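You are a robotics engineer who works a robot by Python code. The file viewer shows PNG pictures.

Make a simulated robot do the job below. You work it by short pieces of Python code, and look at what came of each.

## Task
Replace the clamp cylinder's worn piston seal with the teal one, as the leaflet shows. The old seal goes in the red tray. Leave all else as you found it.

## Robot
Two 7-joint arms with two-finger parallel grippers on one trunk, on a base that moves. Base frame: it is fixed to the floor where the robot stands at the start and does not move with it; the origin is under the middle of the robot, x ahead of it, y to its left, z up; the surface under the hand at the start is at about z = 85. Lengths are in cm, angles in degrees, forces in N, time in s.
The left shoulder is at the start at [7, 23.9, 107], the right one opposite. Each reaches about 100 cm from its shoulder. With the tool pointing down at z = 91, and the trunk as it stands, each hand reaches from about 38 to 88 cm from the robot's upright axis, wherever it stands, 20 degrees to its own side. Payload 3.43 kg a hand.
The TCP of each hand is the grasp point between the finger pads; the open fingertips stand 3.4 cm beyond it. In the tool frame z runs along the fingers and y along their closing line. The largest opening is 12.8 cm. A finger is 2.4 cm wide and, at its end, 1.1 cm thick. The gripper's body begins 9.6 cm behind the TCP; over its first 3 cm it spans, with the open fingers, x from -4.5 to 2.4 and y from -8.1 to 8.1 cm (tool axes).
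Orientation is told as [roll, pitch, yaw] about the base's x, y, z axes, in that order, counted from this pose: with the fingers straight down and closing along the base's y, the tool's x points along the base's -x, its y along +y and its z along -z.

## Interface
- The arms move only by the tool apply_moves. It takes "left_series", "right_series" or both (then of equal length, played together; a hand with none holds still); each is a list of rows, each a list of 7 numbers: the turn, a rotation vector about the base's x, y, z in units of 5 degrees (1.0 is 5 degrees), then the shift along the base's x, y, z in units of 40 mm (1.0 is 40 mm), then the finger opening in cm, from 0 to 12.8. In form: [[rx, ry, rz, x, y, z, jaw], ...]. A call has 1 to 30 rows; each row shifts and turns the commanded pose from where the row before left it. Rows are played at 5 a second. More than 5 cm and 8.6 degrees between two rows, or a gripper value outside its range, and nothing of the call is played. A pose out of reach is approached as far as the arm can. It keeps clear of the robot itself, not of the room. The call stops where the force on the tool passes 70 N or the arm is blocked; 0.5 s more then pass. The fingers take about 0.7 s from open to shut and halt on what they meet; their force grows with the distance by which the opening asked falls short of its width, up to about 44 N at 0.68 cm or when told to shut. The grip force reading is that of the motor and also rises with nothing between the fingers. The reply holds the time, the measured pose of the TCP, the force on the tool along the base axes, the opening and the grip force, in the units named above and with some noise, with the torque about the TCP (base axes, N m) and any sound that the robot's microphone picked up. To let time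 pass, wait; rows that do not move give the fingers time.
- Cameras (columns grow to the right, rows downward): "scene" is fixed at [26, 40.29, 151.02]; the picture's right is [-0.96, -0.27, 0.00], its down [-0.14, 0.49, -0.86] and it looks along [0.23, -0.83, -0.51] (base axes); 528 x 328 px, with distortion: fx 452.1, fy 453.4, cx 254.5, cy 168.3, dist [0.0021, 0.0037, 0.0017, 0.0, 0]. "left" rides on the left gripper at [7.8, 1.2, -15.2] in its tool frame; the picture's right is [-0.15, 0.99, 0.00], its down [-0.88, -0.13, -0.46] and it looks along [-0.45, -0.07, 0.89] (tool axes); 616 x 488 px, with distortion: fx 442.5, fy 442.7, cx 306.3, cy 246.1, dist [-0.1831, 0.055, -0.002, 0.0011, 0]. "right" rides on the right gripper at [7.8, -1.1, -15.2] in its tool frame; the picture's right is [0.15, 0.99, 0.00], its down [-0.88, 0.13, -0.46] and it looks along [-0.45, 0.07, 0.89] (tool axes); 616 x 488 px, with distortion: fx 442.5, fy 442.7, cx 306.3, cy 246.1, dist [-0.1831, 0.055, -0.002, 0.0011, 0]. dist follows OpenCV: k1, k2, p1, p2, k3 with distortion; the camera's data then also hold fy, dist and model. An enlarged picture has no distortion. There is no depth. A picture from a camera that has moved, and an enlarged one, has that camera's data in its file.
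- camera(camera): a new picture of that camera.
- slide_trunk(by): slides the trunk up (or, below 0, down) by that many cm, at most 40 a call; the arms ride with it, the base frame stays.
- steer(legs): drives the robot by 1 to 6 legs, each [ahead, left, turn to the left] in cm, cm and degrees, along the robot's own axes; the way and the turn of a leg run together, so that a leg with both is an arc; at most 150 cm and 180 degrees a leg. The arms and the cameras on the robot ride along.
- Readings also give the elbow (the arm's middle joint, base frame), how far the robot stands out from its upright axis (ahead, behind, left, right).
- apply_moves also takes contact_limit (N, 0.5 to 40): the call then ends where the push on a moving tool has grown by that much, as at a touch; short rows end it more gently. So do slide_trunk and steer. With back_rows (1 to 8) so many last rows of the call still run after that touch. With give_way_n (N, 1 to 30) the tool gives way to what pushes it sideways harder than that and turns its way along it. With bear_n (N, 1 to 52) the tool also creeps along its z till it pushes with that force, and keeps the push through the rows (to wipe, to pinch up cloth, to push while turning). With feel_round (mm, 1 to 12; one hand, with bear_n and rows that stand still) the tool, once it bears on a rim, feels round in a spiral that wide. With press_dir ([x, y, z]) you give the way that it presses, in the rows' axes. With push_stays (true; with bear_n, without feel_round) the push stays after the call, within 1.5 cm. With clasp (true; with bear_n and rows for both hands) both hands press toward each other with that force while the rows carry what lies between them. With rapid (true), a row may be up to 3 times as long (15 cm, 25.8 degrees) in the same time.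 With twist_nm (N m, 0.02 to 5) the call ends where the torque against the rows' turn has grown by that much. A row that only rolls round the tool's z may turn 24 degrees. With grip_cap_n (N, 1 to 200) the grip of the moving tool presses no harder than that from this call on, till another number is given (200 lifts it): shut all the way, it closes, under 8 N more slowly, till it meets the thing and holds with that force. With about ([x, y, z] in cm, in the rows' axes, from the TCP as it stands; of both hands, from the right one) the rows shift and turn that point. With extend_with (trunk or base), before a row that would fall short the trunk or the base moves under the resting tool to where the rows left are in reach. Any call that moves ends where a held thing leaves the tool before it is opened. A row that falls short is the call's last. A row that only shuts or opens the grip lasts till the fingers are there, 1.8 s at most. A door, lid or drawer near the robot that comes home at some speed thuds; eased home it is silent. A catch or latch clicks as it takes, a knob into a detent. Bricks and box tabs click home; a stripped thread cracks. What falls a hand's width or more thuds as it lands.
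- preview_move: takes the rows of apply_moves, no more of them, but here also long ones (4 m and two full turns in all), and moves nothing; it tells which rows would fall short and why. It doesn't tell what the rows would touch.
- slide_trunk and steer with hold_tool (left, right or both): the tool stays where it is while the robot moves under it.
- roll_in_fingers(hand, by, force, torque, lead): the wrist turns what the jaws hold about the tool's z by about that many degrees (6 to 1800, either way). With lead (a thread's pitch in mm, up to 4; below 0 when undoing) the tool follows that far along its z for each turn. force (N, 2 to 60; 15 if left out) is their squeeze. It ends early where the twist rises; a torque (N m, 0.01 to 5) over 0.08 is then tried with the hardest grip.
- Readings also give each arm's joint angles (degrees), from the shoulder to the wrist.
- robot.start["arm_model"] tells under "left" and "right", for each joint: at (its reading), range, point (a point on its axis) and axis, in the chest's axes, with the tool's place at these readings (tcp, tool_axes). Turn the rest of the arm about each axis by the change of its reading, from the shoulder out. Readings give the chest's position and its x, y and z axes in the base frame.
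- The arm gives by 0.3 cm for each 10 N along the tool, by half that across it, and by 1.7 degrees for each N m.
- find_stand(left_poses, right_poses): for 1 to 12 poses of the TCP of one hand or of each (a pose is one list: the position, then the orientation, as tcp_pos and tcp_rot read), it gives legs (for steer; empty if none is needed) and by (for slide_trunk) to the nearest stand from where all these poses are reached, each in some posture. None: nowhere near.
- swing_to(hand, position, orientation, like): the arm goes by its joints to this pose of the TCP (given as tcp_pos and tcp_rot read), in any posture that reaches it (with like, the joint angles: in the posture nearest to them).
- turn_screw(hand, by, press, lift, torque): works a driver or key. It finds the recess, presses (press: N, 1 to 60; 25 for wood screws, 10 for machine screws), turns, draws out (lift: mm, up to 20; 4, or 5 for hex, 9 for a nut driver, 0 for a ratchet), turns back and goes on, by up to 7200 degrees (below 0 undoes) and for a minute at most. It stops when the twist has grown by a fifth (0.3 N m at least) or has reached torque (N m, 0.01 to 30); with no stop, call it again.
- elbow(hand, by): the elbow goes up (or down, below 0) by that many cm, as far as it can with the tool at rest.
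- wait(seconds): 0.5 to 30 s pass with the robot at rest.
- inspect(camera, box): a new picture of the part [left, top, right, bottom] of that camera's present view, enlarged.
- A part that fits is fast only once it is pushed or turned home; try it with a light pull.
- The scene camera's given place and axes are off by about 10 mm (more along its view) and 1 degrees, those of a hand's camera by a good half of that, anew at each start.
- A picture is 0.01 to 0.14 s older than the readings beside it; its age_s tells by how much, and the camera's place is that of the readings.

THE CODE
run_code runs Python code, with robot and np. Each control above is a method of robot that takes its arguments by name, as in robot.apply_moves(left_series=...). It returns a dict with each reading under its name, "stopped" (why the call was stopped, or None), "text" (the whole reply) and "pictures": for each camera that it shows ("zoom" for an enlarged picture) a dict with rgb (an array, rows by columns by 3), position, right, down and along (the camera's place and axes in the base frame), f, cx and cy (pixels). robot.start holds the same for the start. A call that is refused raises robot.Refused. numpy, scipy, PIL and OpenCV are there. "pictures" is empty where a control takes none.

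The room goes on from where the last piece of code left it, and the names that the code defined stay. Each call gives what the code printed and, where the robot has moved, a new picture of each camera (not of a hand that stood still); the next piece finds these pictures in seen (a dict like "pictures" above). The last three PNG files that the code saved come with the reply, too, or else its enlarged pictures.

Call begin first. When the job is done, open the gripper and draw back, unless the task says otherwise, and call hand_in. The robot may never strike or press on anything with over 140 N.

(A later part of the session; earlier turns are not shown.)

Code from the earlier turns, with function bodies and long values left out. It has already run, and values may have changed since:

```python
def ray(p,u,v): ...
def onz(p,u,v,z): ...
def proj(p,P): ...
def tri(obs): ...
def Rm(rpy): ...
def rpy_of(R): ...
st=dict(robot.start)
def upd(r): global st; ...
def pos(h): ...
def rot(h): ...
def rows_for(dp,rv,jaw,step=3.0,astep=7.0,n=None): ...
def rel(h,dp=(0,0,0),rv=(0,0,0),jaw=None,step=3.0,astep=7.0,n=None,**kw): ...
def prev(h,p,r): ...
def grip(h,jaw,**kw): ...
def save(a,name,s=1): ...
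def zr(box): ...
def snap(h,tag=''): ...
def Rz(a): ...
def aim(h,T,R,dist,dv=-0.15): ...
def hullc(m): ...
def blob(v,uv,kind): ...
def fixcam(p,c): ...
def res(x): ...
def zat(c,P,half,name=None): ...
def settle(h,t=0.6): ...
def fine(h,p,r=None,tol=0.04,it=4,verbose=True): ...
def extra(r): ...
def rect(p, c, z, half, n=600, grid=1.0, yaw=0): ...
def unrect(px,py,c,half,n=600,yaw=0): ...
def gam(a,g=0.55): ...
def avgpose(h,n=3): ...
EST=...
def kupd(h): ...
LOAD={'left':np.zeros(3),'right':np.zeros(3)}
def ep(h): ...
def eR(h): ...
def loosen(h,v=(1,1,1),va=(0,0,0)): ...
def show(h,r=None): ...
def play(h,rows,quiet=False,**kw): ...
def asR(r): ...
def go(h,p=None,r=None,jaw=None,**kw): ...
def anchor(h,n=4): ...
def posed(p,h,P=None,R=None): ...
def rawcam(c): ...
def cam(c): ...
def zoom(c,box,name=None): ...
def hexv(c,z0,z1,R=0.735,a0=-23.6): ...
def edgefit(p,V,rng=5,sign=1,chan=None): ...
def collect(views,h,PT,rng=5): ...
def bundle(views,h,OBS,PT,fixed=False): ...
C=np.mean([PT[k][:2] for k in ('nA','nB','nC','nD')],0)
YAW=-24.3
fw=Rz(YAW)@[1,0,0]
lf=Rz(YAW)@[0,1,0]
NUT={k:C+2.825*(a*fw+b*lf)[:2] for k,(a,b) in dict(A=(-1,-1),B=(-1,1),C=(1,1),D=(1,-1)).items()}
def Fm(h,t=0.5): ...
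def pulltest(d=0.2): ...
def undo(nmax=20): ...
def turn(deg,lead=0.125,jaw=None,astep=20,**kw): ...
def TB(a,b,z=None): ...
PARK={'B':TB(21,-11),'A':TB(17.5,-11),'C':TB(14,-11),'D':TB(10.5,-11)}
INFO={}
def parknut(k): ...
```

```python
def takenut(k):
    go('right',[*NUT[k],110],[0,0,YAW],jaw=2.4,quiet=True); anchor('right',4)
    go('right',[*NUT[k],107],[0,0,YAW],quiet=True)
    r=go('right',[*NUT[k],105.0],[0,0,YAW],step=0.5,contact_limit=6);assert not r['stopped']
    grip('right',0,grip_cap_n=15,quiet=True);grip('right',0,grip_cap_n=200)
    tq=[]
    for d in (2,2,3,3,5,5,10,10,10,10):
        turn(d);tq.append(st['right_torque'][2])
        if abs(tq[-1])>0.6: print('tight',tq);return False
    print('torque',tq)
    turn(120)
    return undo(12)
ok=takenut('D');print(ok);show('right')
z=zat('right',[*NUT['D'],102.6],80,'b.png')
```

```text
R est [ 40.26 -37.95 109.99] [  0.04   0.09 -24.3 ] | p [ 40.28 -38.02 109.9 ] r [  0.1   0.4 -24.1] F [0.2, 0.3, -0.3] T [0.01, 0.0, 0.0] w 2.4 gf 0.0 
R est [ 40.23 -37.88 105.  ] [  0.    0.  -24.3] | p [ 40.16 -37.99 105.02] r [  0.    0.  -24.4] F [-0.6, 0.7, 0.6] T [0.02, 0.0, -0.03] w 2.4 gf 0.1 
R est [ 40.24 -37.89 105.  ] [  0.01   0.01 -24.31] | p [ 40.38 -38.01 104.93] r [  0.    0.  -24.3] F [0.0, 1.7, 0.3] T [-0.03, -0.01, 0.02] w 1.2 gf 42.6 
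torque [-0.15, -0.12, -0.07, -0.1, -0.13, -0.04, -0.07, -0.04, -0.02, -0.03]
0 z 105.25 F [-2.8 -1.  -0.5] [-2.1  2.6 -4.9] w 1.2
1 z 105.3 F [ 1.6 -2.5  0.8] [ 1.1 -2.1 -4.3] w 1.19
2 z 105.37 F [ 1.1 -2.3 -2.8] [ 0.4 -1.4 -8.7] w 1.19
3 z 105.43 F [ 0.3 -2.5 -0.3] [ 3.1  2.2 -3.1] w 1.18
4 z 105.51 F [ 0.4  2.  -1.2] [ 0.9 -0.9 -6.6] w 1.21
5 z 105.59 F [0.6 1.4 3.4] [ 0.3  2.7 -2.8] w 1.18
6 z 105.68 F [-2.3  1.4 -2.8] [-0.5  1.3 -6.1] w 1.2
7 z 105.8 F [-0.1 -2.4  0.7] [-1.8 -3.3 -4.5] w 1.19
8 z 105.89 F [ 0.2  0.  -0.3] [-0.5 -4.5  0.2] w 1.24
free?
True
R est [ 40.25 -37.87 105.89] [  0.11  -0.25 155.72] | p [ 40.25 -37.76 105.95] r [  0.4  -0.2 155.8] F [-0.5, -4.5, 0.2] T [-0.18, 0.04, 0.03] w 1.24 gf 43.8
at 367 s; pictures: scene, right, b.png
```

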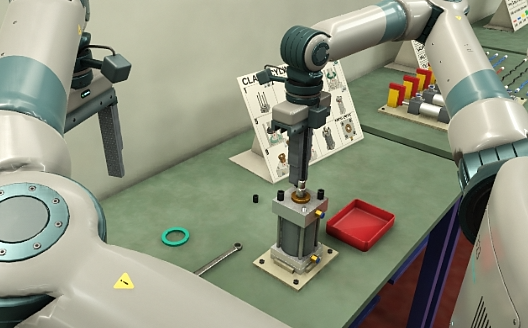

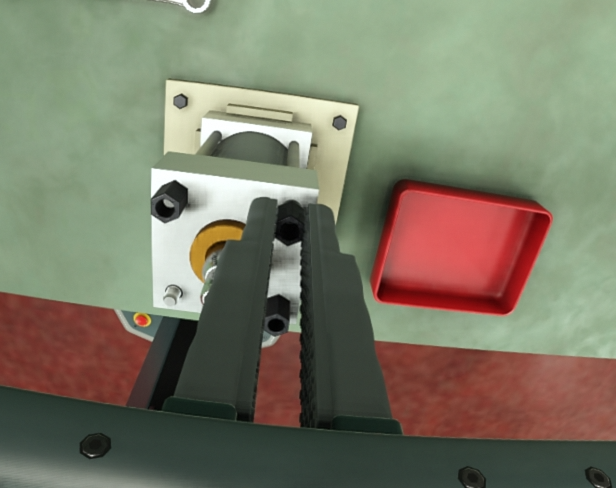

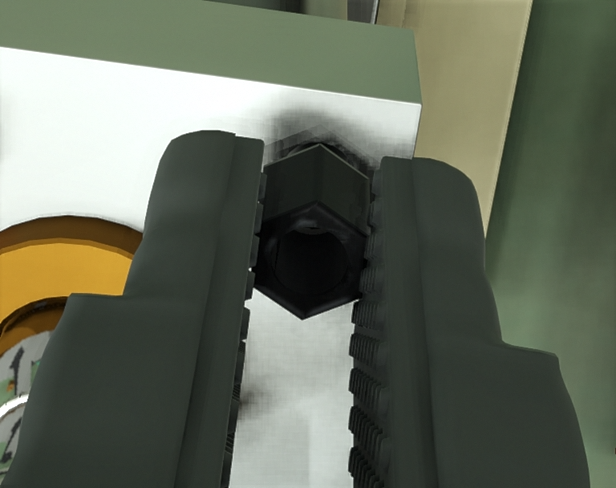

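```python
PARK={'B':TB(21,-11),'D':TB(17.5,-11),'A':TB(14,-11),'C':TB(10.5,-11)}
parknut('D')
ok=takenut('A');print(ok);show('right')
z=zat('right',[*NUT['A'],102.6],80,'b.png')
```

```text
R est [ 40.24 -37.88 107.4 ] [  0.11  -0.25 155.72] | p [ 40.09 -38.04 107.51] r [  0.1  -0.4 155.7] F [0.0, -0.6, 0.0] T [0.02, -0.02, -0.01] w 1.24 gf 43.6 
R est [ 50.23 -51.4   90.39] [ -0.02  -0.11 -24.36] | p [ 50.08 -51.5   90.45] r [  0.   -0.1 -24.4] F [0.0, -0.1, -0.3] T [0.03, 0.0, -0.01] w 1.24 gf 44.2 
R est [ 50.24 -51.35  89.66] [  0.    0.  -24.3] | p [ 50.23 -51.28  89.66] r [  0.   -0.1 -24.5] F [0.1, 1.1, 1.1] T [0.04, 0.03, 0.03] w 1.24 gf 44.4 STOP:stopped in row 9 (right hand): the force on the tool changed by as much as was asked; the commanded pose now l
R est [ 50.24 -51.35  89.65] [  0.    0.  -24.3] | p [ 50.21 -51.32  89.64] r [  0.1  -0.1 -24.5] F [0.1, -0.2, -1.1] T [-0.05, -0.01, 0.0] w 2.41 gf 0.1 
R est [ 35.1  -35.52 110.04] [ -0.02   0.   -24.36] | p [ 35.29 -35.4  110.1 ] r [ -0.1   0.  -24.3] F [0.5, 0.0, 0.3] T [-0.01, 0.0, 0.02] w 2.41 gf 0.1 
R est [ 35.09 -35.54 105.  ] [  0.    0.  -24.3] | p [ 35.09 -35.33 105.  ] r [ -0.1   0.  -24.4] F [0.3, 0.7, -0.1] T [0.01, 0.01, 0.0] w 2.41 gf 0.0 
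R est [ 35.08 -35.53 105.  ] [ -0.01   0.01 -24.31] | p [ 35.02 -35.52 105.05] r [ -0.2   0.1 -24.4] F [-1.6, -3.2, 0.7] T [-0.07, -0.03, 0.08] w 1.22 gf 39.5 
torque [-0.11, -0.09, -0.12, -0.12, -0.12, -0.08, -0.13, -0.13, -0.08, -0.06]
0 z 105.27 F [ 1.2 -2.  -0.1] [-1.7 -1.6 -5. ] w 1.22
1 z 105.33 F [-3.1  0.1  3.8] [-2.4  0.7 -5.4] w 1.2
2 z 105.4 F [0.8 1.8 3. ] [ 1.1  2.1 -6.1] w 1.21
3 z 105.45 F [-2.6  0.5 -0.9] [-1.8  0.4 -7.3] w 1.21
4 z 105.53 F [-2.8  0.1 -2.5] [-1.1  0.4 -8.5] w 1.21
5 z 105.59 F [ 0.6 -2.   0.3] [ 1.4 -1.3 -6.4] w 1.21
6 z 105.66 F [-3.3 -1.5 -0.4] [-1.5 -1.3 -6. ] w 1.19
7 z 105.75 F [-2.1 -2.2 -1.7] [-2.8  0.  -5.7] w 1.17
8 z 105.84 F [-3.6  3.6 -0.8] [-4.1  2.1  0.2] w 1.19
free?
True
R est [ 35.12 -35.56 105.84] [  0.02  -0.1  155.81] | p [ 34.95 -35.56 105.93] r [ -0.2  -0.5 156.1] F [-4.1, 2.1, 0.2] T [0.06, 0.14, 0.0] w 1.19 gf 44.3
at 471 s; pictures: scene, right, a.png, b.png
```

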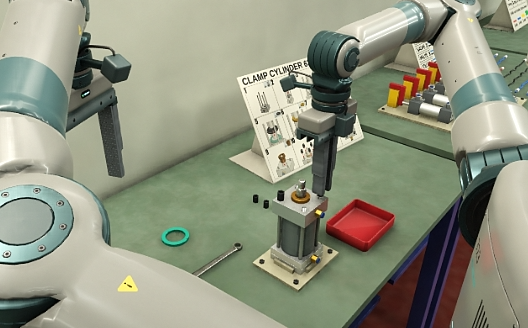

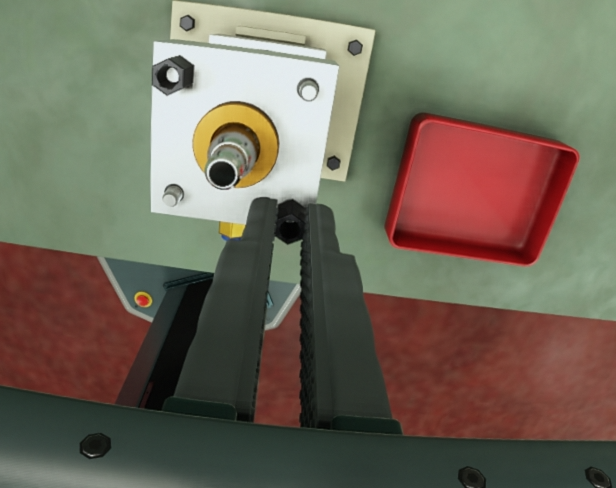

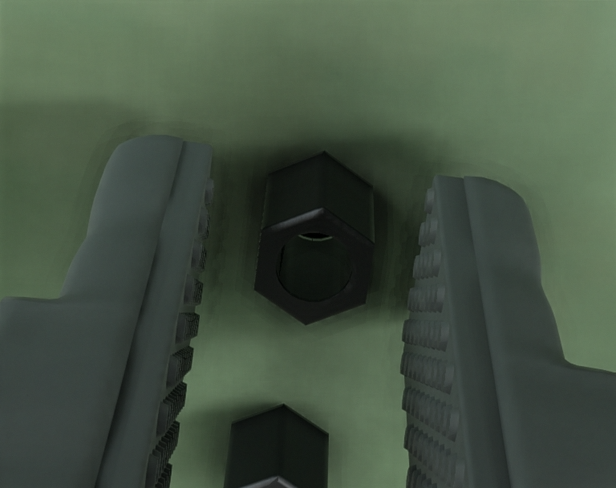

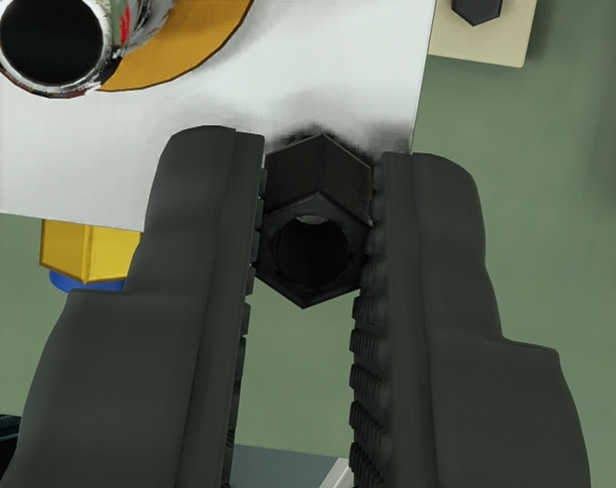

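```python
def parknut(k):
    rel('right',(0,0,1.5),step=0.3,contact_limit=7)
    rel('right',(0,0,4),quiet=True);turn(YAW-rpy_of(eR('right'))[2],0)
    go('right',[*PARK[k],111.5],[0,0,YAW],quiet=True)
    go('right',[*PARK[k],91],[0,0,YAW],quiet=True);anchor('right',2)
    go('right',[*PARK[k],90.6],[0,0,YAW],quiet=True)
    r=rel('right',(0,0,-1.9),step=0.1,contact_limit=2.5)
    assert r['stopped']
    INFO['nut'+k]=(ep('right'),eR('right'))
    grip('right',2.4)
    zat('right',[*PARK[k],86],80,'a.png')
    rel('right',(0,0,4),step=1,quiet=True);go('right',[*PARK[k],111.5],quiet=True)
parknut('A')
ok=takenut('C');print(ok);show('right')
z=zat('right',[*NUT['C'],102.6],80,'b.png')
```

```text
R est [ 35.13 -35.57 107.35] [ -0.08  -0.19 155.76] | p [ 35.16 -35.66 107.51] r [ -0.2  -0.3 155.7] F [-0.3, -1.2, 0.2] T [-0.02, -0.03, -0.01] w 1.19 gf 44.1 
R est [ 47.09 -49.9   91.  ] [  0.06   0.03 -24.36] | p [ 47.27 -49.85  90.96] r [  0.1   0.1 -24.5] F [-0.7, -0.1, -0.3] T [-0.01, 0.0, 0.0] w 1.19 gf 43.7 
R est [ 47.06 -49.92  89.39] [  0.    0.  -24.3] | p [ 47.12 -49.85  89.39] r [  0.1   0.1 -24.5] F [-0.1, 0.7, 1.2] T [0.06, -0.02, 0.0] w 1.19 gf 44.7 STOP:stopped in row 15 (right hand): the force on the tool changed by as much as was asked; the commanded pose now 
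R est [ 47.06 -49.92  89.38] [ -0.06   0.   -24.36] | p [ 47.11 -49.86  89.35] r [ -0.3   0.  -24.6] F [0.8, 0.8, -0.4] T [-0.02, 0.02, -0.02] w 2.41 gf 0.1 
R est [ 42.53 -32.69 110.01] [ -0.06   0.04 -24.27] | p [ 42.55 -32.57 109.98] r [ -0.1   0.3 -24. ] F [-0.2, 0.5, 0.9] T [0.01, -0.02, 0.03] w 2.41 gf 0.0 
R est [ 42.56 -32.73 105.  ] [  0.    0.  -24.3] | p [ 42.57 -32.77 105.01] r [  0.3  -0.1 -24.1] F [-0.9, 0.5, -0.3] T [0.03, 0.01, -0.02] w 2.41 gf 0.1 
R est [ 42.56 -32.73 105.  ] [  0.01  -0.   -24.3 ] | p [ 42.55 -32.75 105.05] r [  0.2   0.1 -24.3] F [-1.6, 0.1, 0.0] T [-0.07, -0.03, 0.0] w 1.2 gf 42.8 
torque [-0.06, -0.07, -0.06, -0.11, -0.06, -0.06, -0.09, -0.03, -0.05, -0.05]
0 z 105.26 F [ 1.5 -1.1  1.2] [ 3.6 -0.7 -4.9] w 1.2
1 z 105.33 F [-3.   1.4  0. ] [-2.1  1.2 -5.4] w 1.18
2 z 105.41 F [ 1.1 -1.7  1.3] [-0.5  1.2 -5.3] w 1.2
3 z 105.49 F [ 3.9 -0.3  0. ] [ 2.6  0.5 -4.5] w 1.19
4 z 105.57 F [-2.6  3.   0.7] [-1.9  3.2 -4.3] w 1.22
5 z 105.64 F [ 2.7 -0.6  0.1] [ 2.5 -0.9 -2.9] w 1.19
6 z 105.74 F [0.1 0.9 0.9] [ 0.1  2.1 -5.9] w 1.22
7 z 105.82 F [ 1.6 -1.4 -2.6] [ 3.3 -0.6 -4.9] w 1.22
8 z 105.91 F [ 1.4 -1.   0.7] [ 0.8 -0.4 -0.4] w 1.2
free?
True
R est [ 42.57 -32.71 105.91] [  0.16  -0.15 155.51] | p [ 42.47 -32.7  105.93] r [  0.1  -0.3 155.5] F [0.8, -0.4, -0.4] T [0.04, 0.02, 0.02] w 1.2 gf 44.3
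at 573 s; pictures: scene, right, a.png, b.png
```

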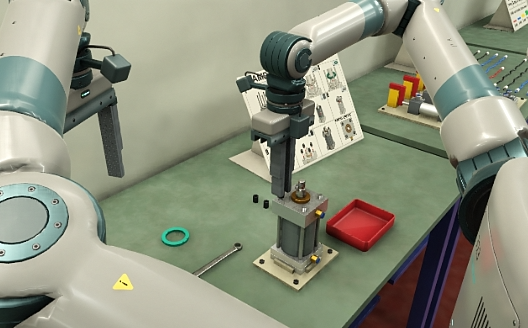

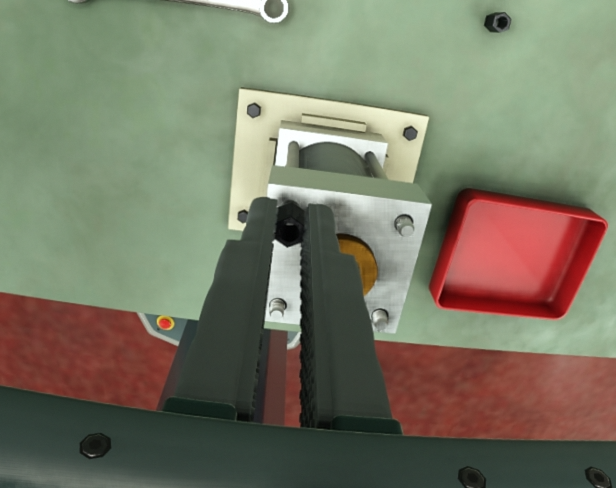

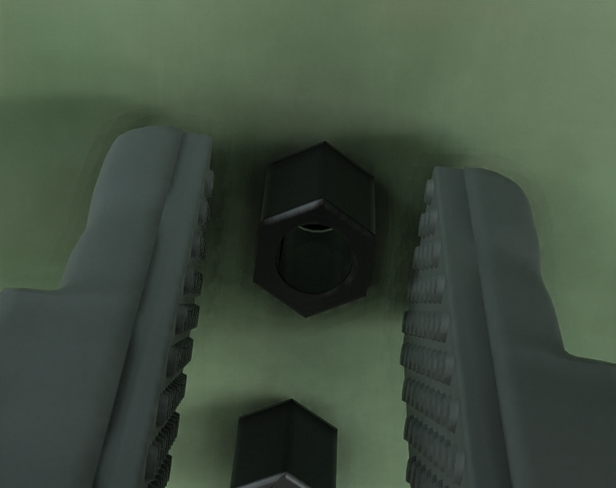

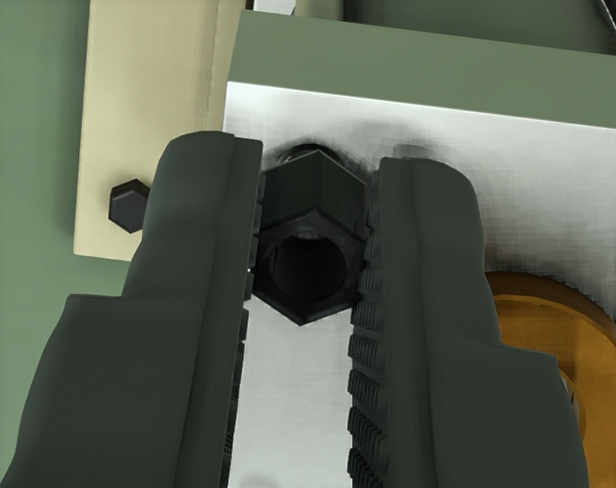

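```python
parknut('C')
go('right',np.r_[C,111]+fw*1.0,[0,0,YAW],jaw=6); anchor('right',4)
z=zat('right',[*C,101],130,'a.png')
ZH=100.65
save(np.hstack([rect(z,C,ZH,4.5,yaw=YAW),rect(z,C,101.4,4.5,yaw=YAW)]),'b.png')
zs=zat('scene',[*C,101],44);save(zs,'c.png',2)
REFHEAD=z
```

```text
R est [ 42.57 -32.7  107.41] [  0.16  -0.15 155.51] | p [ 42.54 -32.62 107.51] r [  0.1  -0.3 155.5] F [-0.2, -0.6, -0.2] T [-0.05, 0.0, -0.02] w 1.2 gf 44.1 
R est [ 43.85 -48.46  90.98] [ -0.03   0.03 -24.29] | p [ 43.86 -48.47  90.95] r [ -0.2   0.  -24. ] F [-0.4, 0.1, -0.5] T [-0.01, -0.02, -0.02] w 1.2 gf 44.0 
R est [ 43.87 -48.49  89.47] [ -0.    0.  -24.3] | p [ 43.94 -48.47  89.47] r [ -0.2   0.  -24. ] F [-0.3, -0.3, 1.7] T [0.02, -0.02, 0.02] w 1.2 gf 44.1 STOP:stopped in row 16 (right hand): the force on the tool changed by as much as was asked; the commanded pose now 
R est [ 43.88 -48.49  89.46] [ -0.    0.  -24.3] | p [ 43.92 -48.48  89.43] r [ -0.2   0.1 -24. ] F [0.0, 0.1, 0.0] T [0.01, 0.0, -0.02] w 2.41 gf 0.0 
R est [ 39.74 -34.55 110.97] [  0.    0.  -24.3] | p [ 39.82 -34.53 110.83] r [  0.    0.  -24.2] F [0.6, -0.4, 0.8] T [0.04, -0.03, 0.01] w 6.0 gf 0.2 
R est [ 39.77 -34.56 110.93] [  0.04   0.06 -24.27] | p [ 39.83 -34.68 110.94] r [  0.1  -0.1 -24.4] F [-0.4, -0.1, -0.1] T [0.05, 0.05, -0.02] w 6.0 gf 0.1
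at 597 s; pictures: scene, right, a.png, b.png, c.png
```

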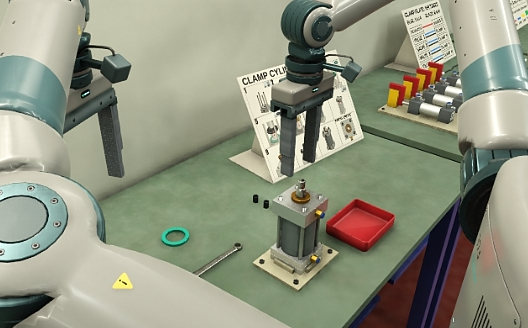

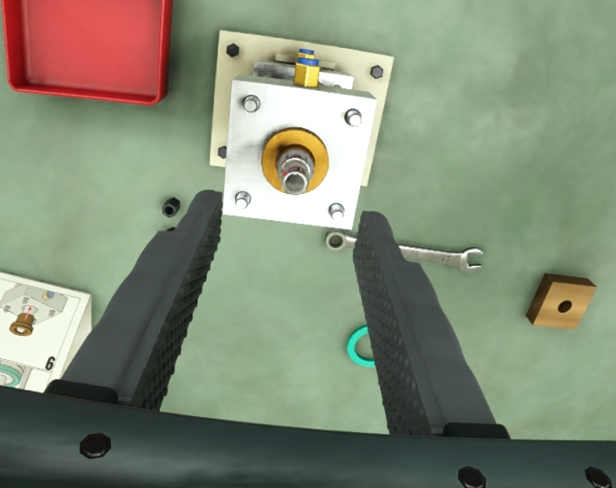

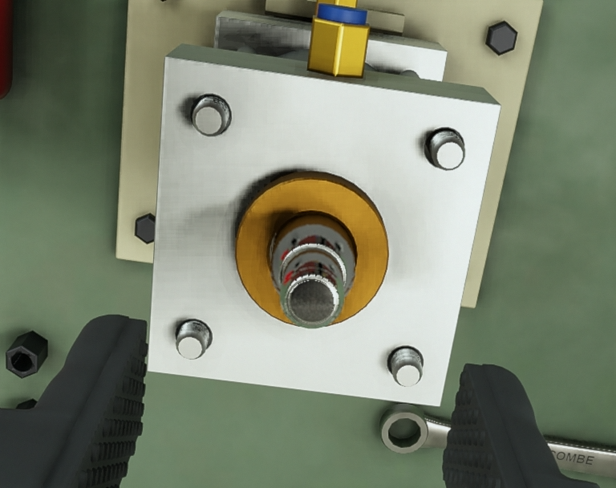

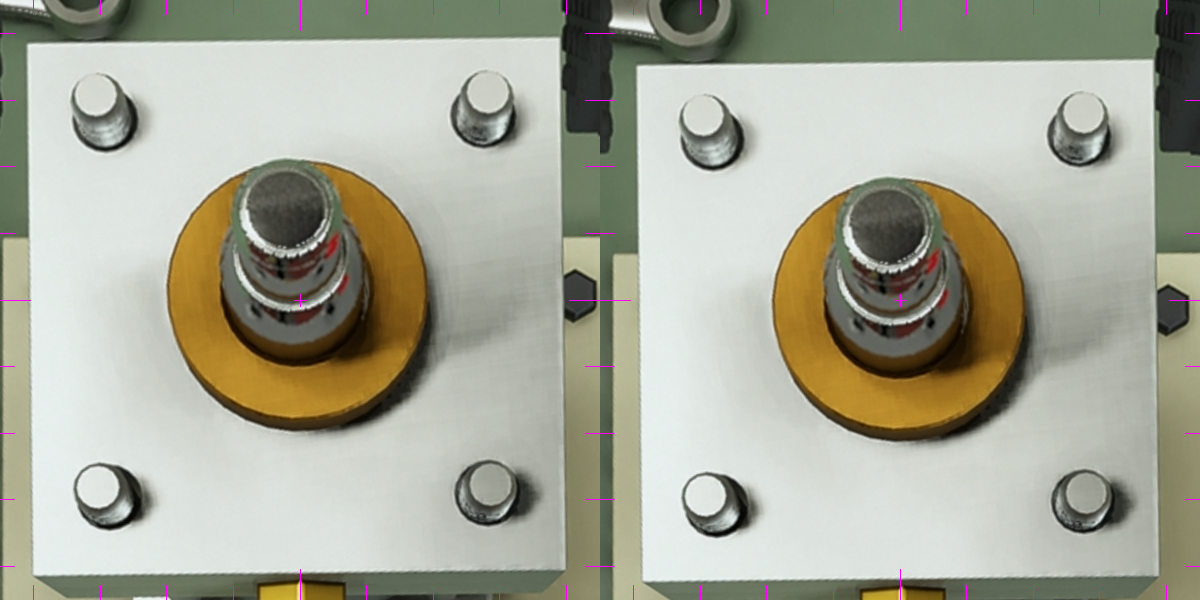

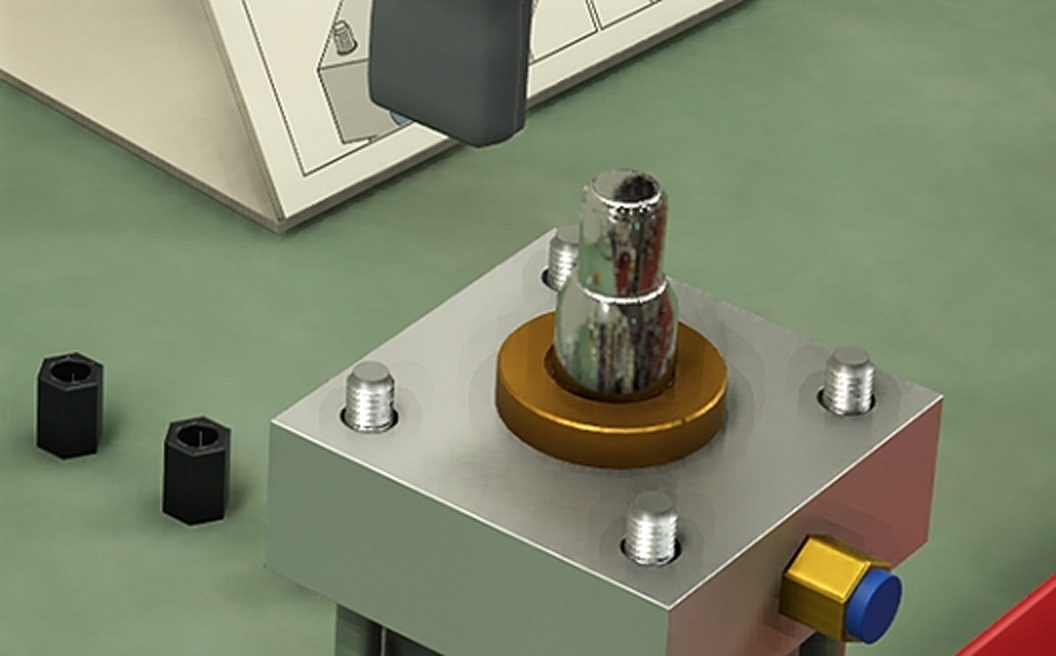

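```python
YAW=-24.0
go('right',[*C,108],[0,0,YAW],jaw=5.0,quiet=True)
r=go('right',[*C,104.2],[0,0,YAW],step=0.4,contact_limit=4)
grip('right',0,grip_cap_n=12);grip('right',0,grip_cap_n=30)
INFO['bush_in']=(ep('right'),eR('right'))
REF={}
REF['bush']=zat('right',[*C,101],110,'a.png')
for i in range(4):
    r=rel('right',(0,0,0.25),step=0.25)
zs=zat('scene',[*C,101],44);save(zs,'c.png',2)
```

```text
R est [ 38.83 -34.14 104.21] [  0.   0. -24.] | p [ 38.86 -34.16 104.26] r [  0.1   0.  -24.4] F [0.5, 0.2, 0.4] T [0.0, -0.02, -0.01] w 5.01 gf 0.0 
R est [ 38.83 -34.14 104.21] [  0.   0. -24.] | p [ 38.89 -34.17 104.23] r [  0.    0.1 -24.3] F [-0.2, 0.6, -0.9] T [-0.04, -0.02, 0.0] w 3.76 gf 11.4 
R est [ 38.83 -34.14 104.21] [  0.   0. -24.] | p [ 38.89 -34.17 104.23] r [  0.    0.1 -24.3] F [-0.5, 0.1, 1.2] T [-0.01, -0.03, 0.0] w 3.74 gf 29.8 
R est [ 38.83 -34.14 104.45] [  0.   0. -24.] | p [ 38.84 -34.2  104.35] r [  0.1   0.2 -24.3] F [-0.1, 1.8, -2.3] T [0.07, -0.02, 0.0] w 3.73 gf 28.8 
R est [ 38.83 -34.15 104.7 ] [  0.   0. -24.] | p [ 38.92 -34.2  104.65] r [  0.1   0.1 -24.3] F [0.0, 1.8, -1.1] T [0.05, 0.0, 0.02] w 3.73 gf 28.9 
R est [ 38.83 -34.15 104.94] [  0.   0. -24.] | p [ 38.8  -34.24 104.85] r [  0.    0.1 -24.3] F [-0.4, 0.4, -1.1] T [-0.03, 0.03, 0.03] w 3.73 gf 28.9 
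R est [ 38.84 -34.15 105.18] [  0.   0. -24.] | p [ 38.91 -34.07 105.1 ] r [  0.1   0.1 -24.3] F [0.6, 0.3, -1.2] T [-0.01, -0.02, 0.01] w 3.73 gf 29.2
at 604 s; pictures: scene, right, a.png, c.png
```

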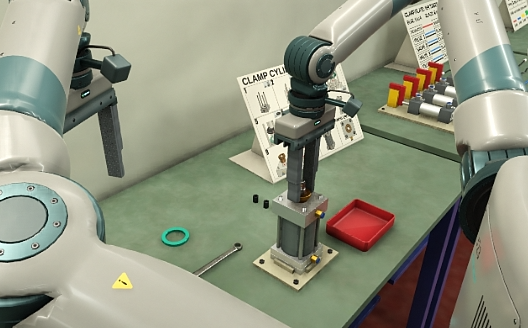

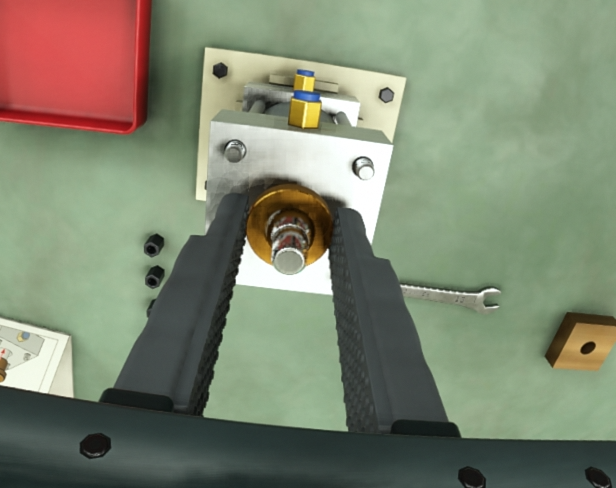

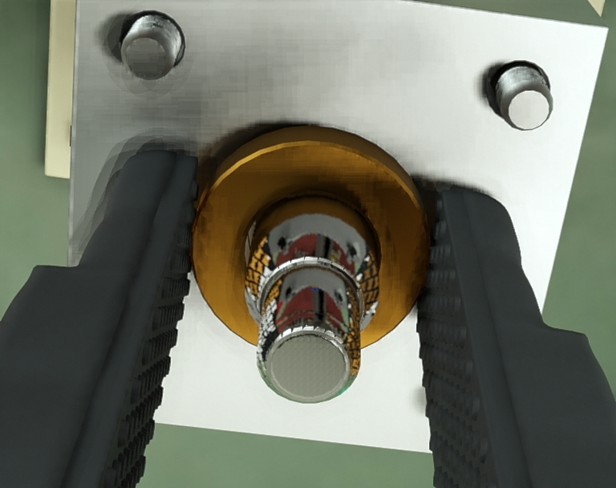

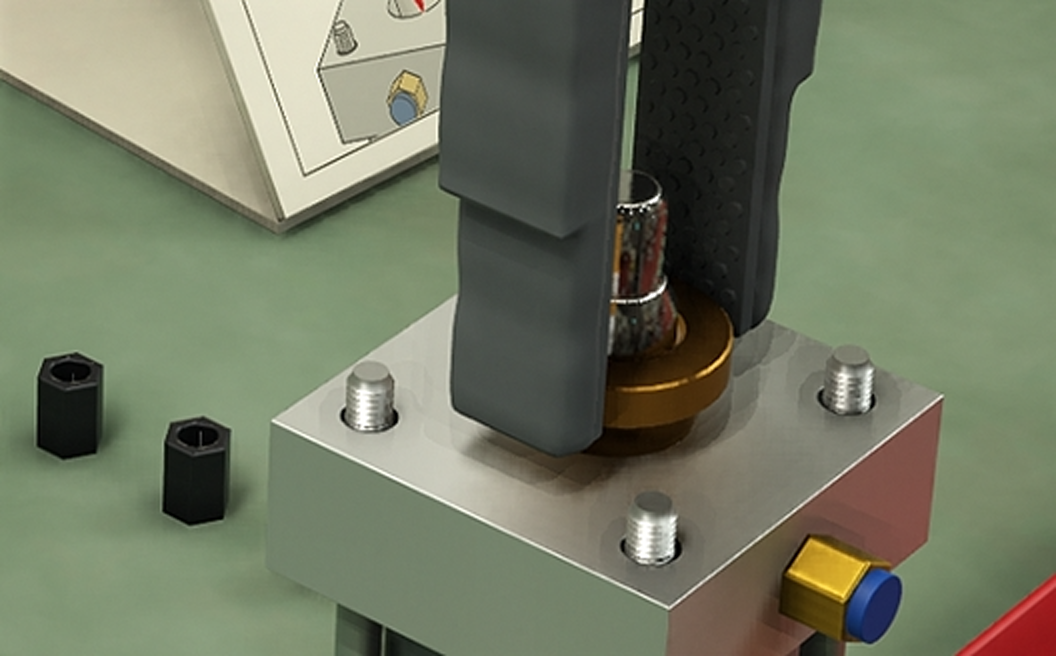

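```python
r=rel('right',(0,0,9),step=0.5,contact_limit=6);assert not r['stopped']
zs=zat('scene',[*C,106],44);save(zs,'c.png',2)
def setdown(xy,z0,depth,name,jaw,zhi=116,lim=2.5,R=None):
    R=Rm([0,0,YAW]) if R is None else R
    go('right',[*ep('right')[:2],max(zhi,ep('right')[2])],quiet=True)
    go('right',[*xy,max(zhi,ep('right')[2])],R,quiet=True,step=2.5,astep=5)
    go('right',[*xy,z0+0.5],R,quiet=True,step=2);anchor('right',2)
    go('right',[*xy,z0],R,quiet=True)
    r=rel('right',(0,0,-depth),step=0.12,contact_limit=lim)
    assert r['stopped'],'no touch'
    settle('right')
    INFO[name]=(ep('right'),eR('right'))
    if jaw: grip('right',jaw)
PARK['bush']=TB(27,-8)
setdown(PARK['bush'],93,3,'bush',5.0)
zat('right',[*PARK['bush'],87],110,'a.png')
rel('right',(0,0,3),step=1,quiet=True);go('right',[*PARK['bush'],113],quiet=True)
```

```text
R est [ 38.84 -34.15 114.18] [  0.   0. -24.] | p [ 38.81 -34.24 114.06] r [  0.    0.1 -24.3] F [-0.2, -0.2, -0.5] T [0.04, 0.03, 0.03] w 3.73 gf 28.8 
R est [ 60.16 -52.51  93.49] [  0.08  -0.05 -24.05] | p [ 60.23 -52.39  93.52] r [  0.3  -0.1 -24.1] F [0.1, 0.3, -1.9] T [0.02, 0.01, -0.02] w 3.73 gf 28.9 
R est [ 60.15 -52.55  90.49] [  0.   0. -24.] | p [ 60.15 -52.6   90.49] r [  0.3   0.  -24.1] F [0.1, -0.7, -1.1] T [0.01, -0.01, 0.0] w 3.73 gf 29.1 STOP:stopped in row 24 (right hand): the force on the tool changed by as much as was asked; the commanded pose now 
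R est [ 60.15 -52.55  90.49] [  0.   0. -24.] | p [ 60.15 -52.6   90.5 ] r [  0.3  -0.1 -24.1] F [0.2, 0.5, 0.0] T [0.04, 0.02, -0.01] w 3.73 gf 28.7 
R est [ 60.15 -52.54  90.46] [ -0.    -0.04 -24.  ] | p [ 60.25 -52.43  90.41] r [  0.   -0.3 -24. ] F [-0.6, -0.4, 0.0] T [-0.01, 0.01, 0.0] w 5.03 gf 0.0
at 628 s; pictures: scene, right, c.png, a.png
```

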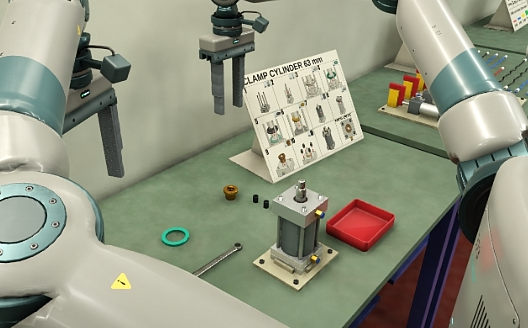

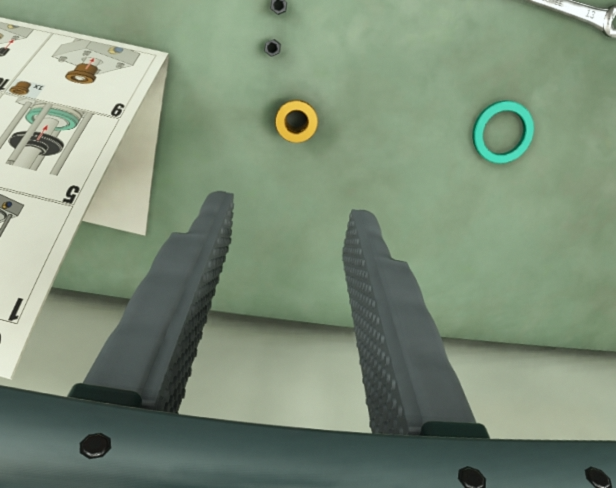

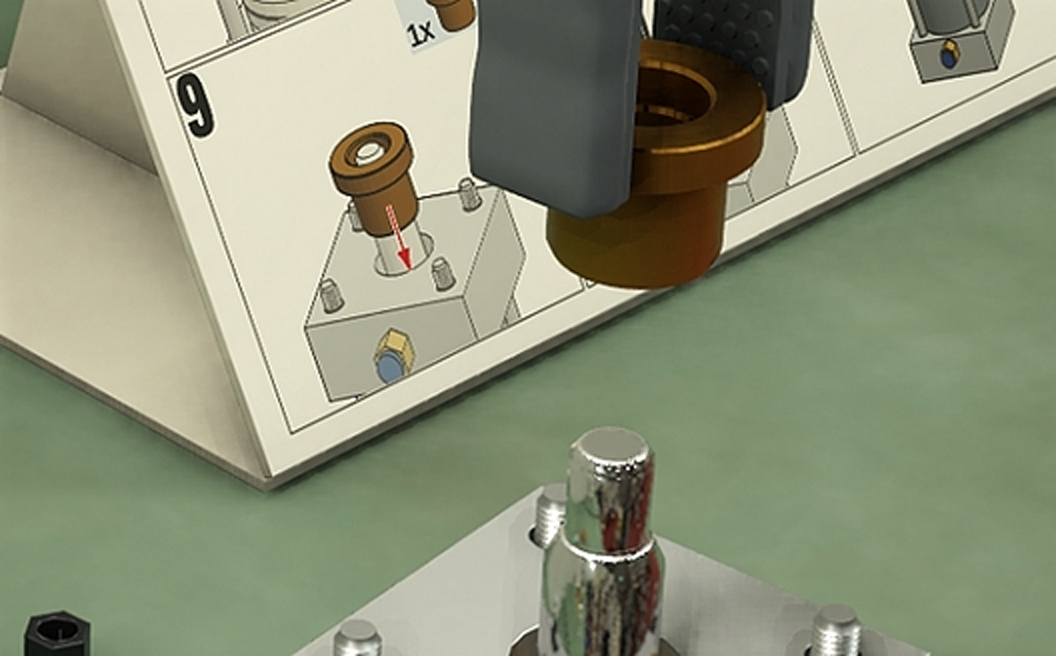

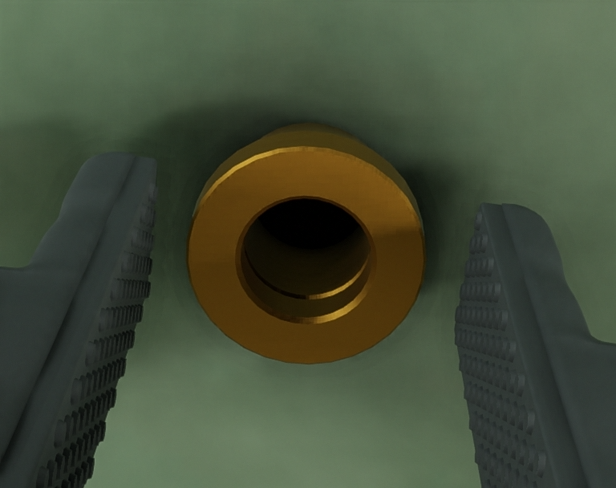

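```python
go('right',[*C,113],[0,0,YAW],jaw=9.6,quiet=True);go('right',[*C,108],quiet=True);anchor('right',4)
r=go('right',[*C,101.6],[0,0,YAW],step=0.5,contact_limit=4)
grip('right',0,grip_cap_n=12);grip('right',0,grip_cap_n=200)
INFO['head_in']=(ep('right'),eR('right'))
REF['head']=zat('right',[*C,100],150,'a.png')
for i in range(5):
    r=rel('right',(0,0,0.25),step=0.25)
zs=zat('scene',[*C,99],50);save(zs,'c.png',2)
```

```text
R est [ 38.83 -34.11 108.07] [ -0.01   0.03 -24.05] | p [ 38.8  -34.12 108.17] r [  0.    0.2 -24.1] F [0.2, -0.2, 0.3] T [-0.02, 0.03, -0.01] w 9.55 gf 0.0 
R est [ 38.83 -34.14 101.59] [  0.   0. -24.] | p [ 38.91 -34.1  101.5 ] r [  0.    0.2 -24.1] F [0.2, 0.8, -0.8] T [-0.01, 0.0, 0.0] w 9.55 gf 0.0 
R est [ 38.84 -34.13 101.58] [  0.   0. -24.] | p [ 38.91 -34.13 101.47] r [  0.    0.1 -24.1] F [-0.5, -0.3, 0.7] T [-0.02, -0.07, -0.03] w 8.0 gf 9.7 
R est [ 38.84 -34.13 101.58] [  0.   0. -24.] | p [ 38.9  -34.14 101.46] r [  0.1   0.1 -24.1] F [-0.1, -0.5, 0.3] T [0.01, -0.01, 0.01] w 7.95 gf 43.4 
R est [ 38.84 -34.14 101.82] [  0.   0. -24.] | p [ 38.95 -34.17 101.4 ] r [  0.2   0.2 -24.1] F [-1.5, 2.1, -5.3] T [0.05, 0.0, -0.04] w 7.95 gf 43.0 
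R est [ 38.85 -34.14 102.07] [  0.   0. -24.] | p [ 39.02 -34.14 101.92] r [  0.1   0.2 -24. ] F [0.0, 0.3, -4.3] T [-0.02, -0.01, 0.03] w 7.95 gf 43.0 
R est [ 38.85 -34.13 102.32] [  0.   0. -24.] | p [ 38.97 -34.   102.17] r [  0.    0.3 -24. ] F [-0.4, -0.1, -6.2] T [0.0, 0.01, 0.02] w 7.95 gf 43.1 
R est [ 38.85 -34.13 102.58] [  0.   0. -24.] | p [ 38.9  -34.11 102.62] r [  0.    0.2 -24. ] F [-0.4, 1.0, -4.5] T [0.0, 0.0, 0.01] w 7.95 gf 42.8 
R est [ 38.85 -34.13 102.83] [  0.   0. -24.] | p [ 38.89 -34.17 102.82] r [  0.    0.2 -24. ] F [-0.1, 0.0, -5.6] T [-0.03, -0.04, 0.02] w 7.95 gf 42.8
at 643 s; pictures: scene, right, a.png, c.png
```

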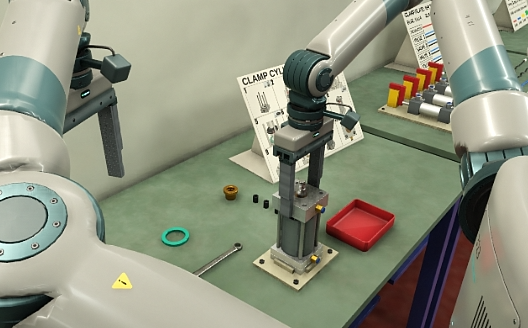

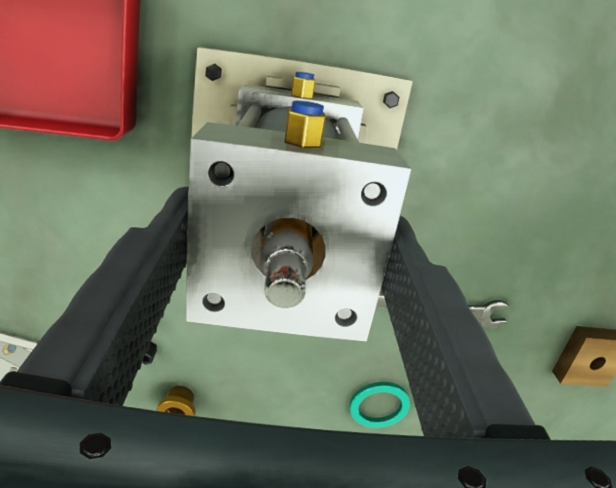

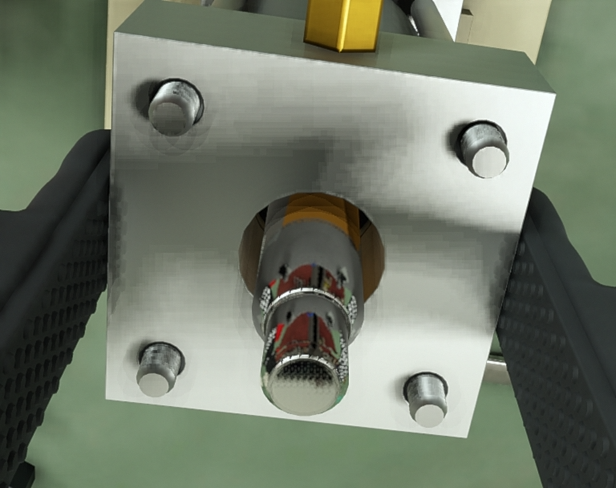

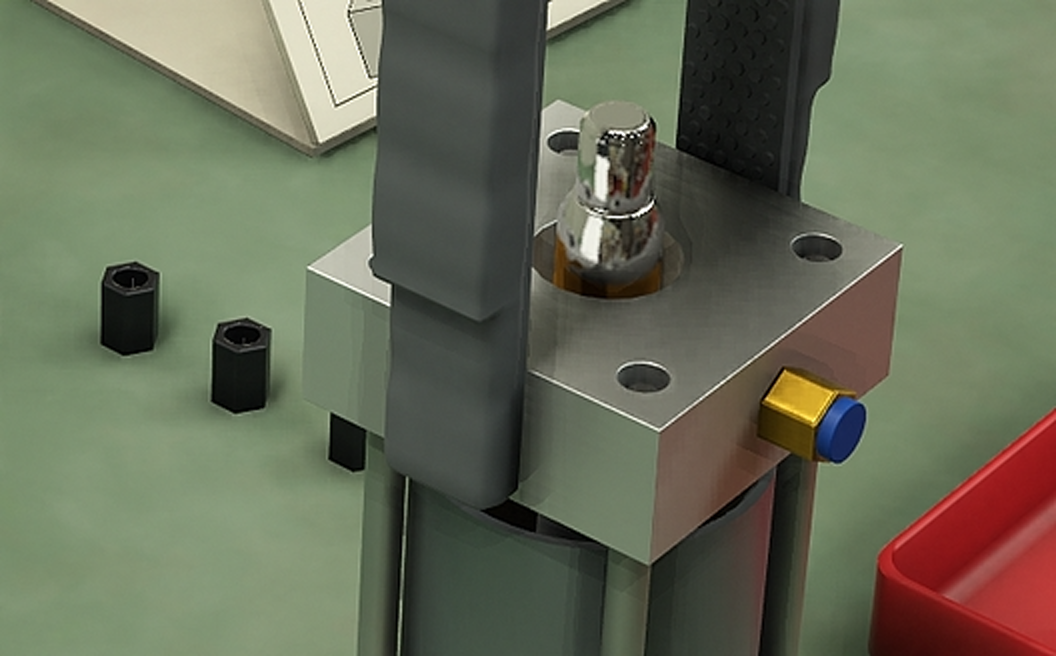

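```python
LOAD['right']=np.array([0,0,-5.])
r=rel('right',(0,0,3.5),step=0.4,contact_limit=8);assert not r['stopped']
REF['head_above']=zat('right',[*C,104],150,'b.png');INFO['head_above']=(ep('right'),eR('right'))
r=rel('right',(0,0,6.5),step=0.5,contact_limit=8);assert not r['stopped']
zs=zat('scene',[*C,104],60);save(zs,'c.png',2)
PARK['head']=TB(19.5,-0.5)
setdown(PARK['head'],90.6,2.0,'head',None,zhi=113,lim=5)
```

```text
R est [ 38.85 -34.14 106.34] [  0.   0. -24.] | p [ 38.87 -34.26 106.37] r [  0.1   0.2 -24. ] F [0.3, -0.2, -4.9] T [0.0, 0.0, 0.05] w 7.95 gf 42.8 
R est [ 38.85 -34.14 112.83] [  0.   0. -24.] | p [ 38.79 -34.19 112.74] r [  0.    0.2 -24. ] F [0.2, 1.0, -4.1] T [0.0, -0.01, 0.0] w 7.95 gf 42.8 
R est [ 56.37 -42.61  91.05] [  0.04  -0.02 -24.01] | p [ 56.42 -42.67  90.96] r [  0.2   0.  -24.1] F [-0.9, 0.1, -5.9] T [-0.01, 0.01, 0.02] w 7.95 gf 43.8 
R est [ 56.39 -42.62  89.22] [  0.   0. -24.] | p [ 56.46 -42.58  89.22] r [  0.1   0.1 -24.1] F [0.5, -0.1, -5.0] T [-0.03, -0.01, 0.02] w 7.95 gf 42.7 STOP:stopped in row 16 (right hand): the force on the tool changed by as much as was asked; the commanded pose now 
R est [ 56.39 -42.62  89.22] [  0.   0. -24.] | p [ 56.46 -42.58  89.22] r [  0.1   0.  -24.1] F [-0.5, -0.2, -4.5] T [0.02, -0.02, 0.04] w 7.95 gf 42.8
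at 660 s; pictures: scene, right, b.png, c.png
```

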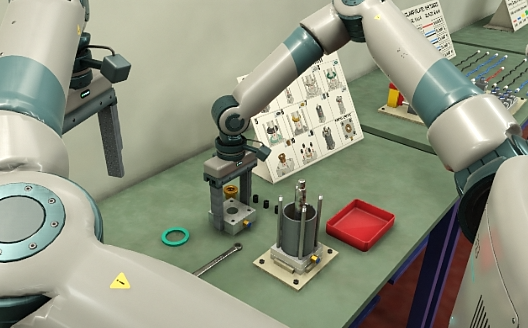

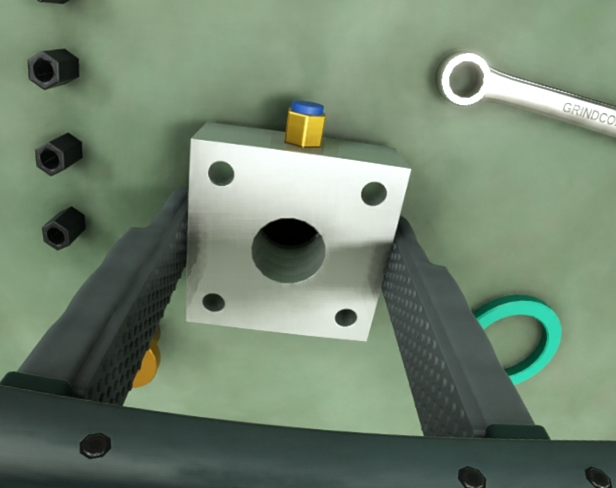

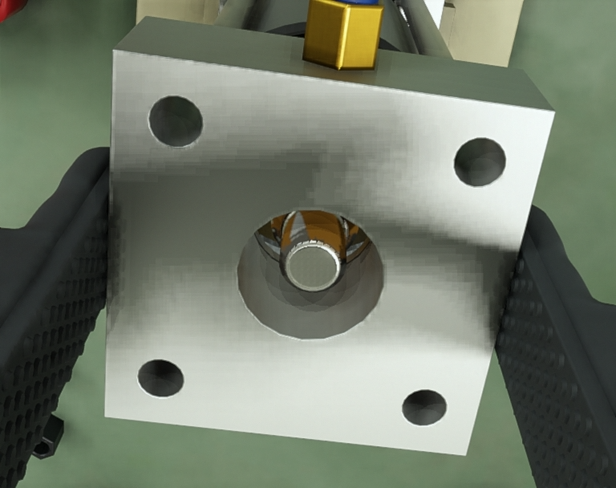

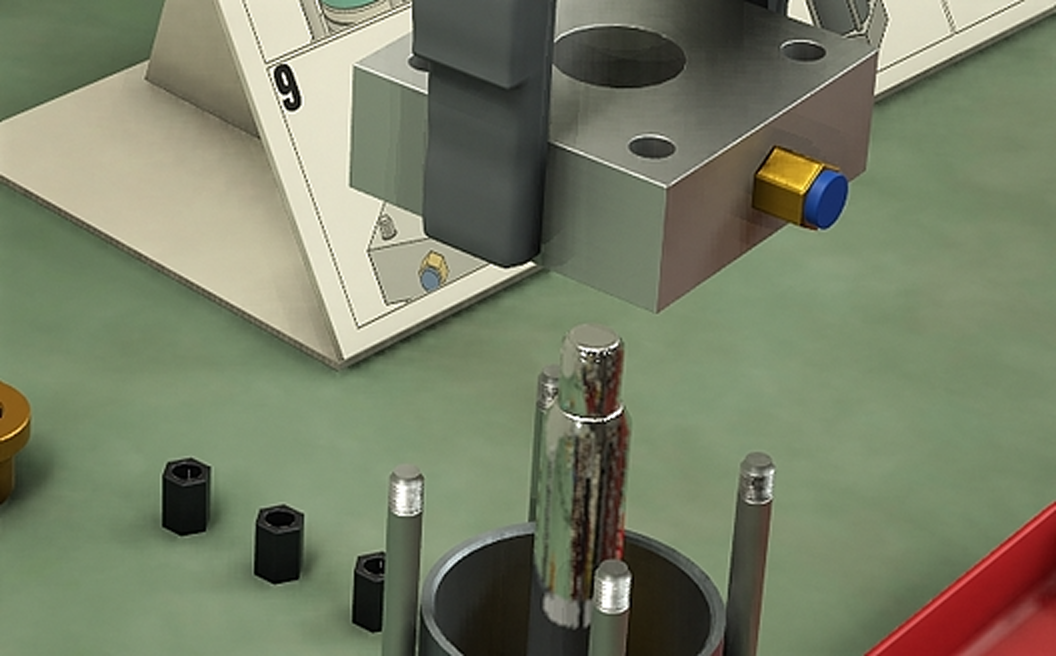

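```python
rel('right',(0,0,-0.15));settle('right')
LOAD['right']=np.zeros(3)
INFO['head']=(ep('right'),eR('right'))
grip('right',9.4)
REF['head_park']=zat('right',[*PARK['head'],88],150)
rel('right',(0,0,4),step=1,quiet=True);go('right',[*PARK['head'],112],quiet=True)
go('right',np.r_[C,110]+fw*5.5,[0,0,YAW],quiet=True); anchor('right',4)
z=zat('right',[*C,97],120,'a.png')
save(np.hstack([rect(z,C,97.7,4.5,yaw=YAW),rect(z,C,101.6,4.5,yaw=YAW)]),'b.png')
zs=zat('scene',[*C,95],80);save(zs,'c.png',2)
```

```text
R est [ 56.39 -42.61  89.15] [  0.   0. -24.] | p [ 56.42 -42.47  89.3 ] r [  0.1   0.1 -24. ] F [-0.4, -0.2, -5.0] T [-0.01, 0.04, 0.03] w 7.95 gf 42.2 
R est [ 56.39 -42.61  89.15] [  0.   0. -24.] | p [ 56.44 -42.45  89.3 ] r [  0.1   0.2 -24. ] F [1.1, -0.1, -2.1] T [-0.02, 0.01, 0.0] w 7.95 gf 43.3 
R est [ 56.39 -42.61  89.13] [ -0.02  -0.02 -24.01] | p [ 56.42 -42.55  89.07] r [ -0.2  -0.2 -24.1] F [0.3, 0.6, 0.1] T [0.01, 0.0, 0.02] w 9.33 gf 0.0 
R est [ 43.82 -36.46 109.95] [ -0.1   -0.05 -24.05] | p [ 43.87 -36.67 110.01] r [  0.    0.  -24.1] F [-0.5, 0.3, 1.4] T [-0.04, 0.02, 0.0] w 9.33 gf 0.0
at 669 s; pictures: scene, right, a.png, b.png, c.png
```

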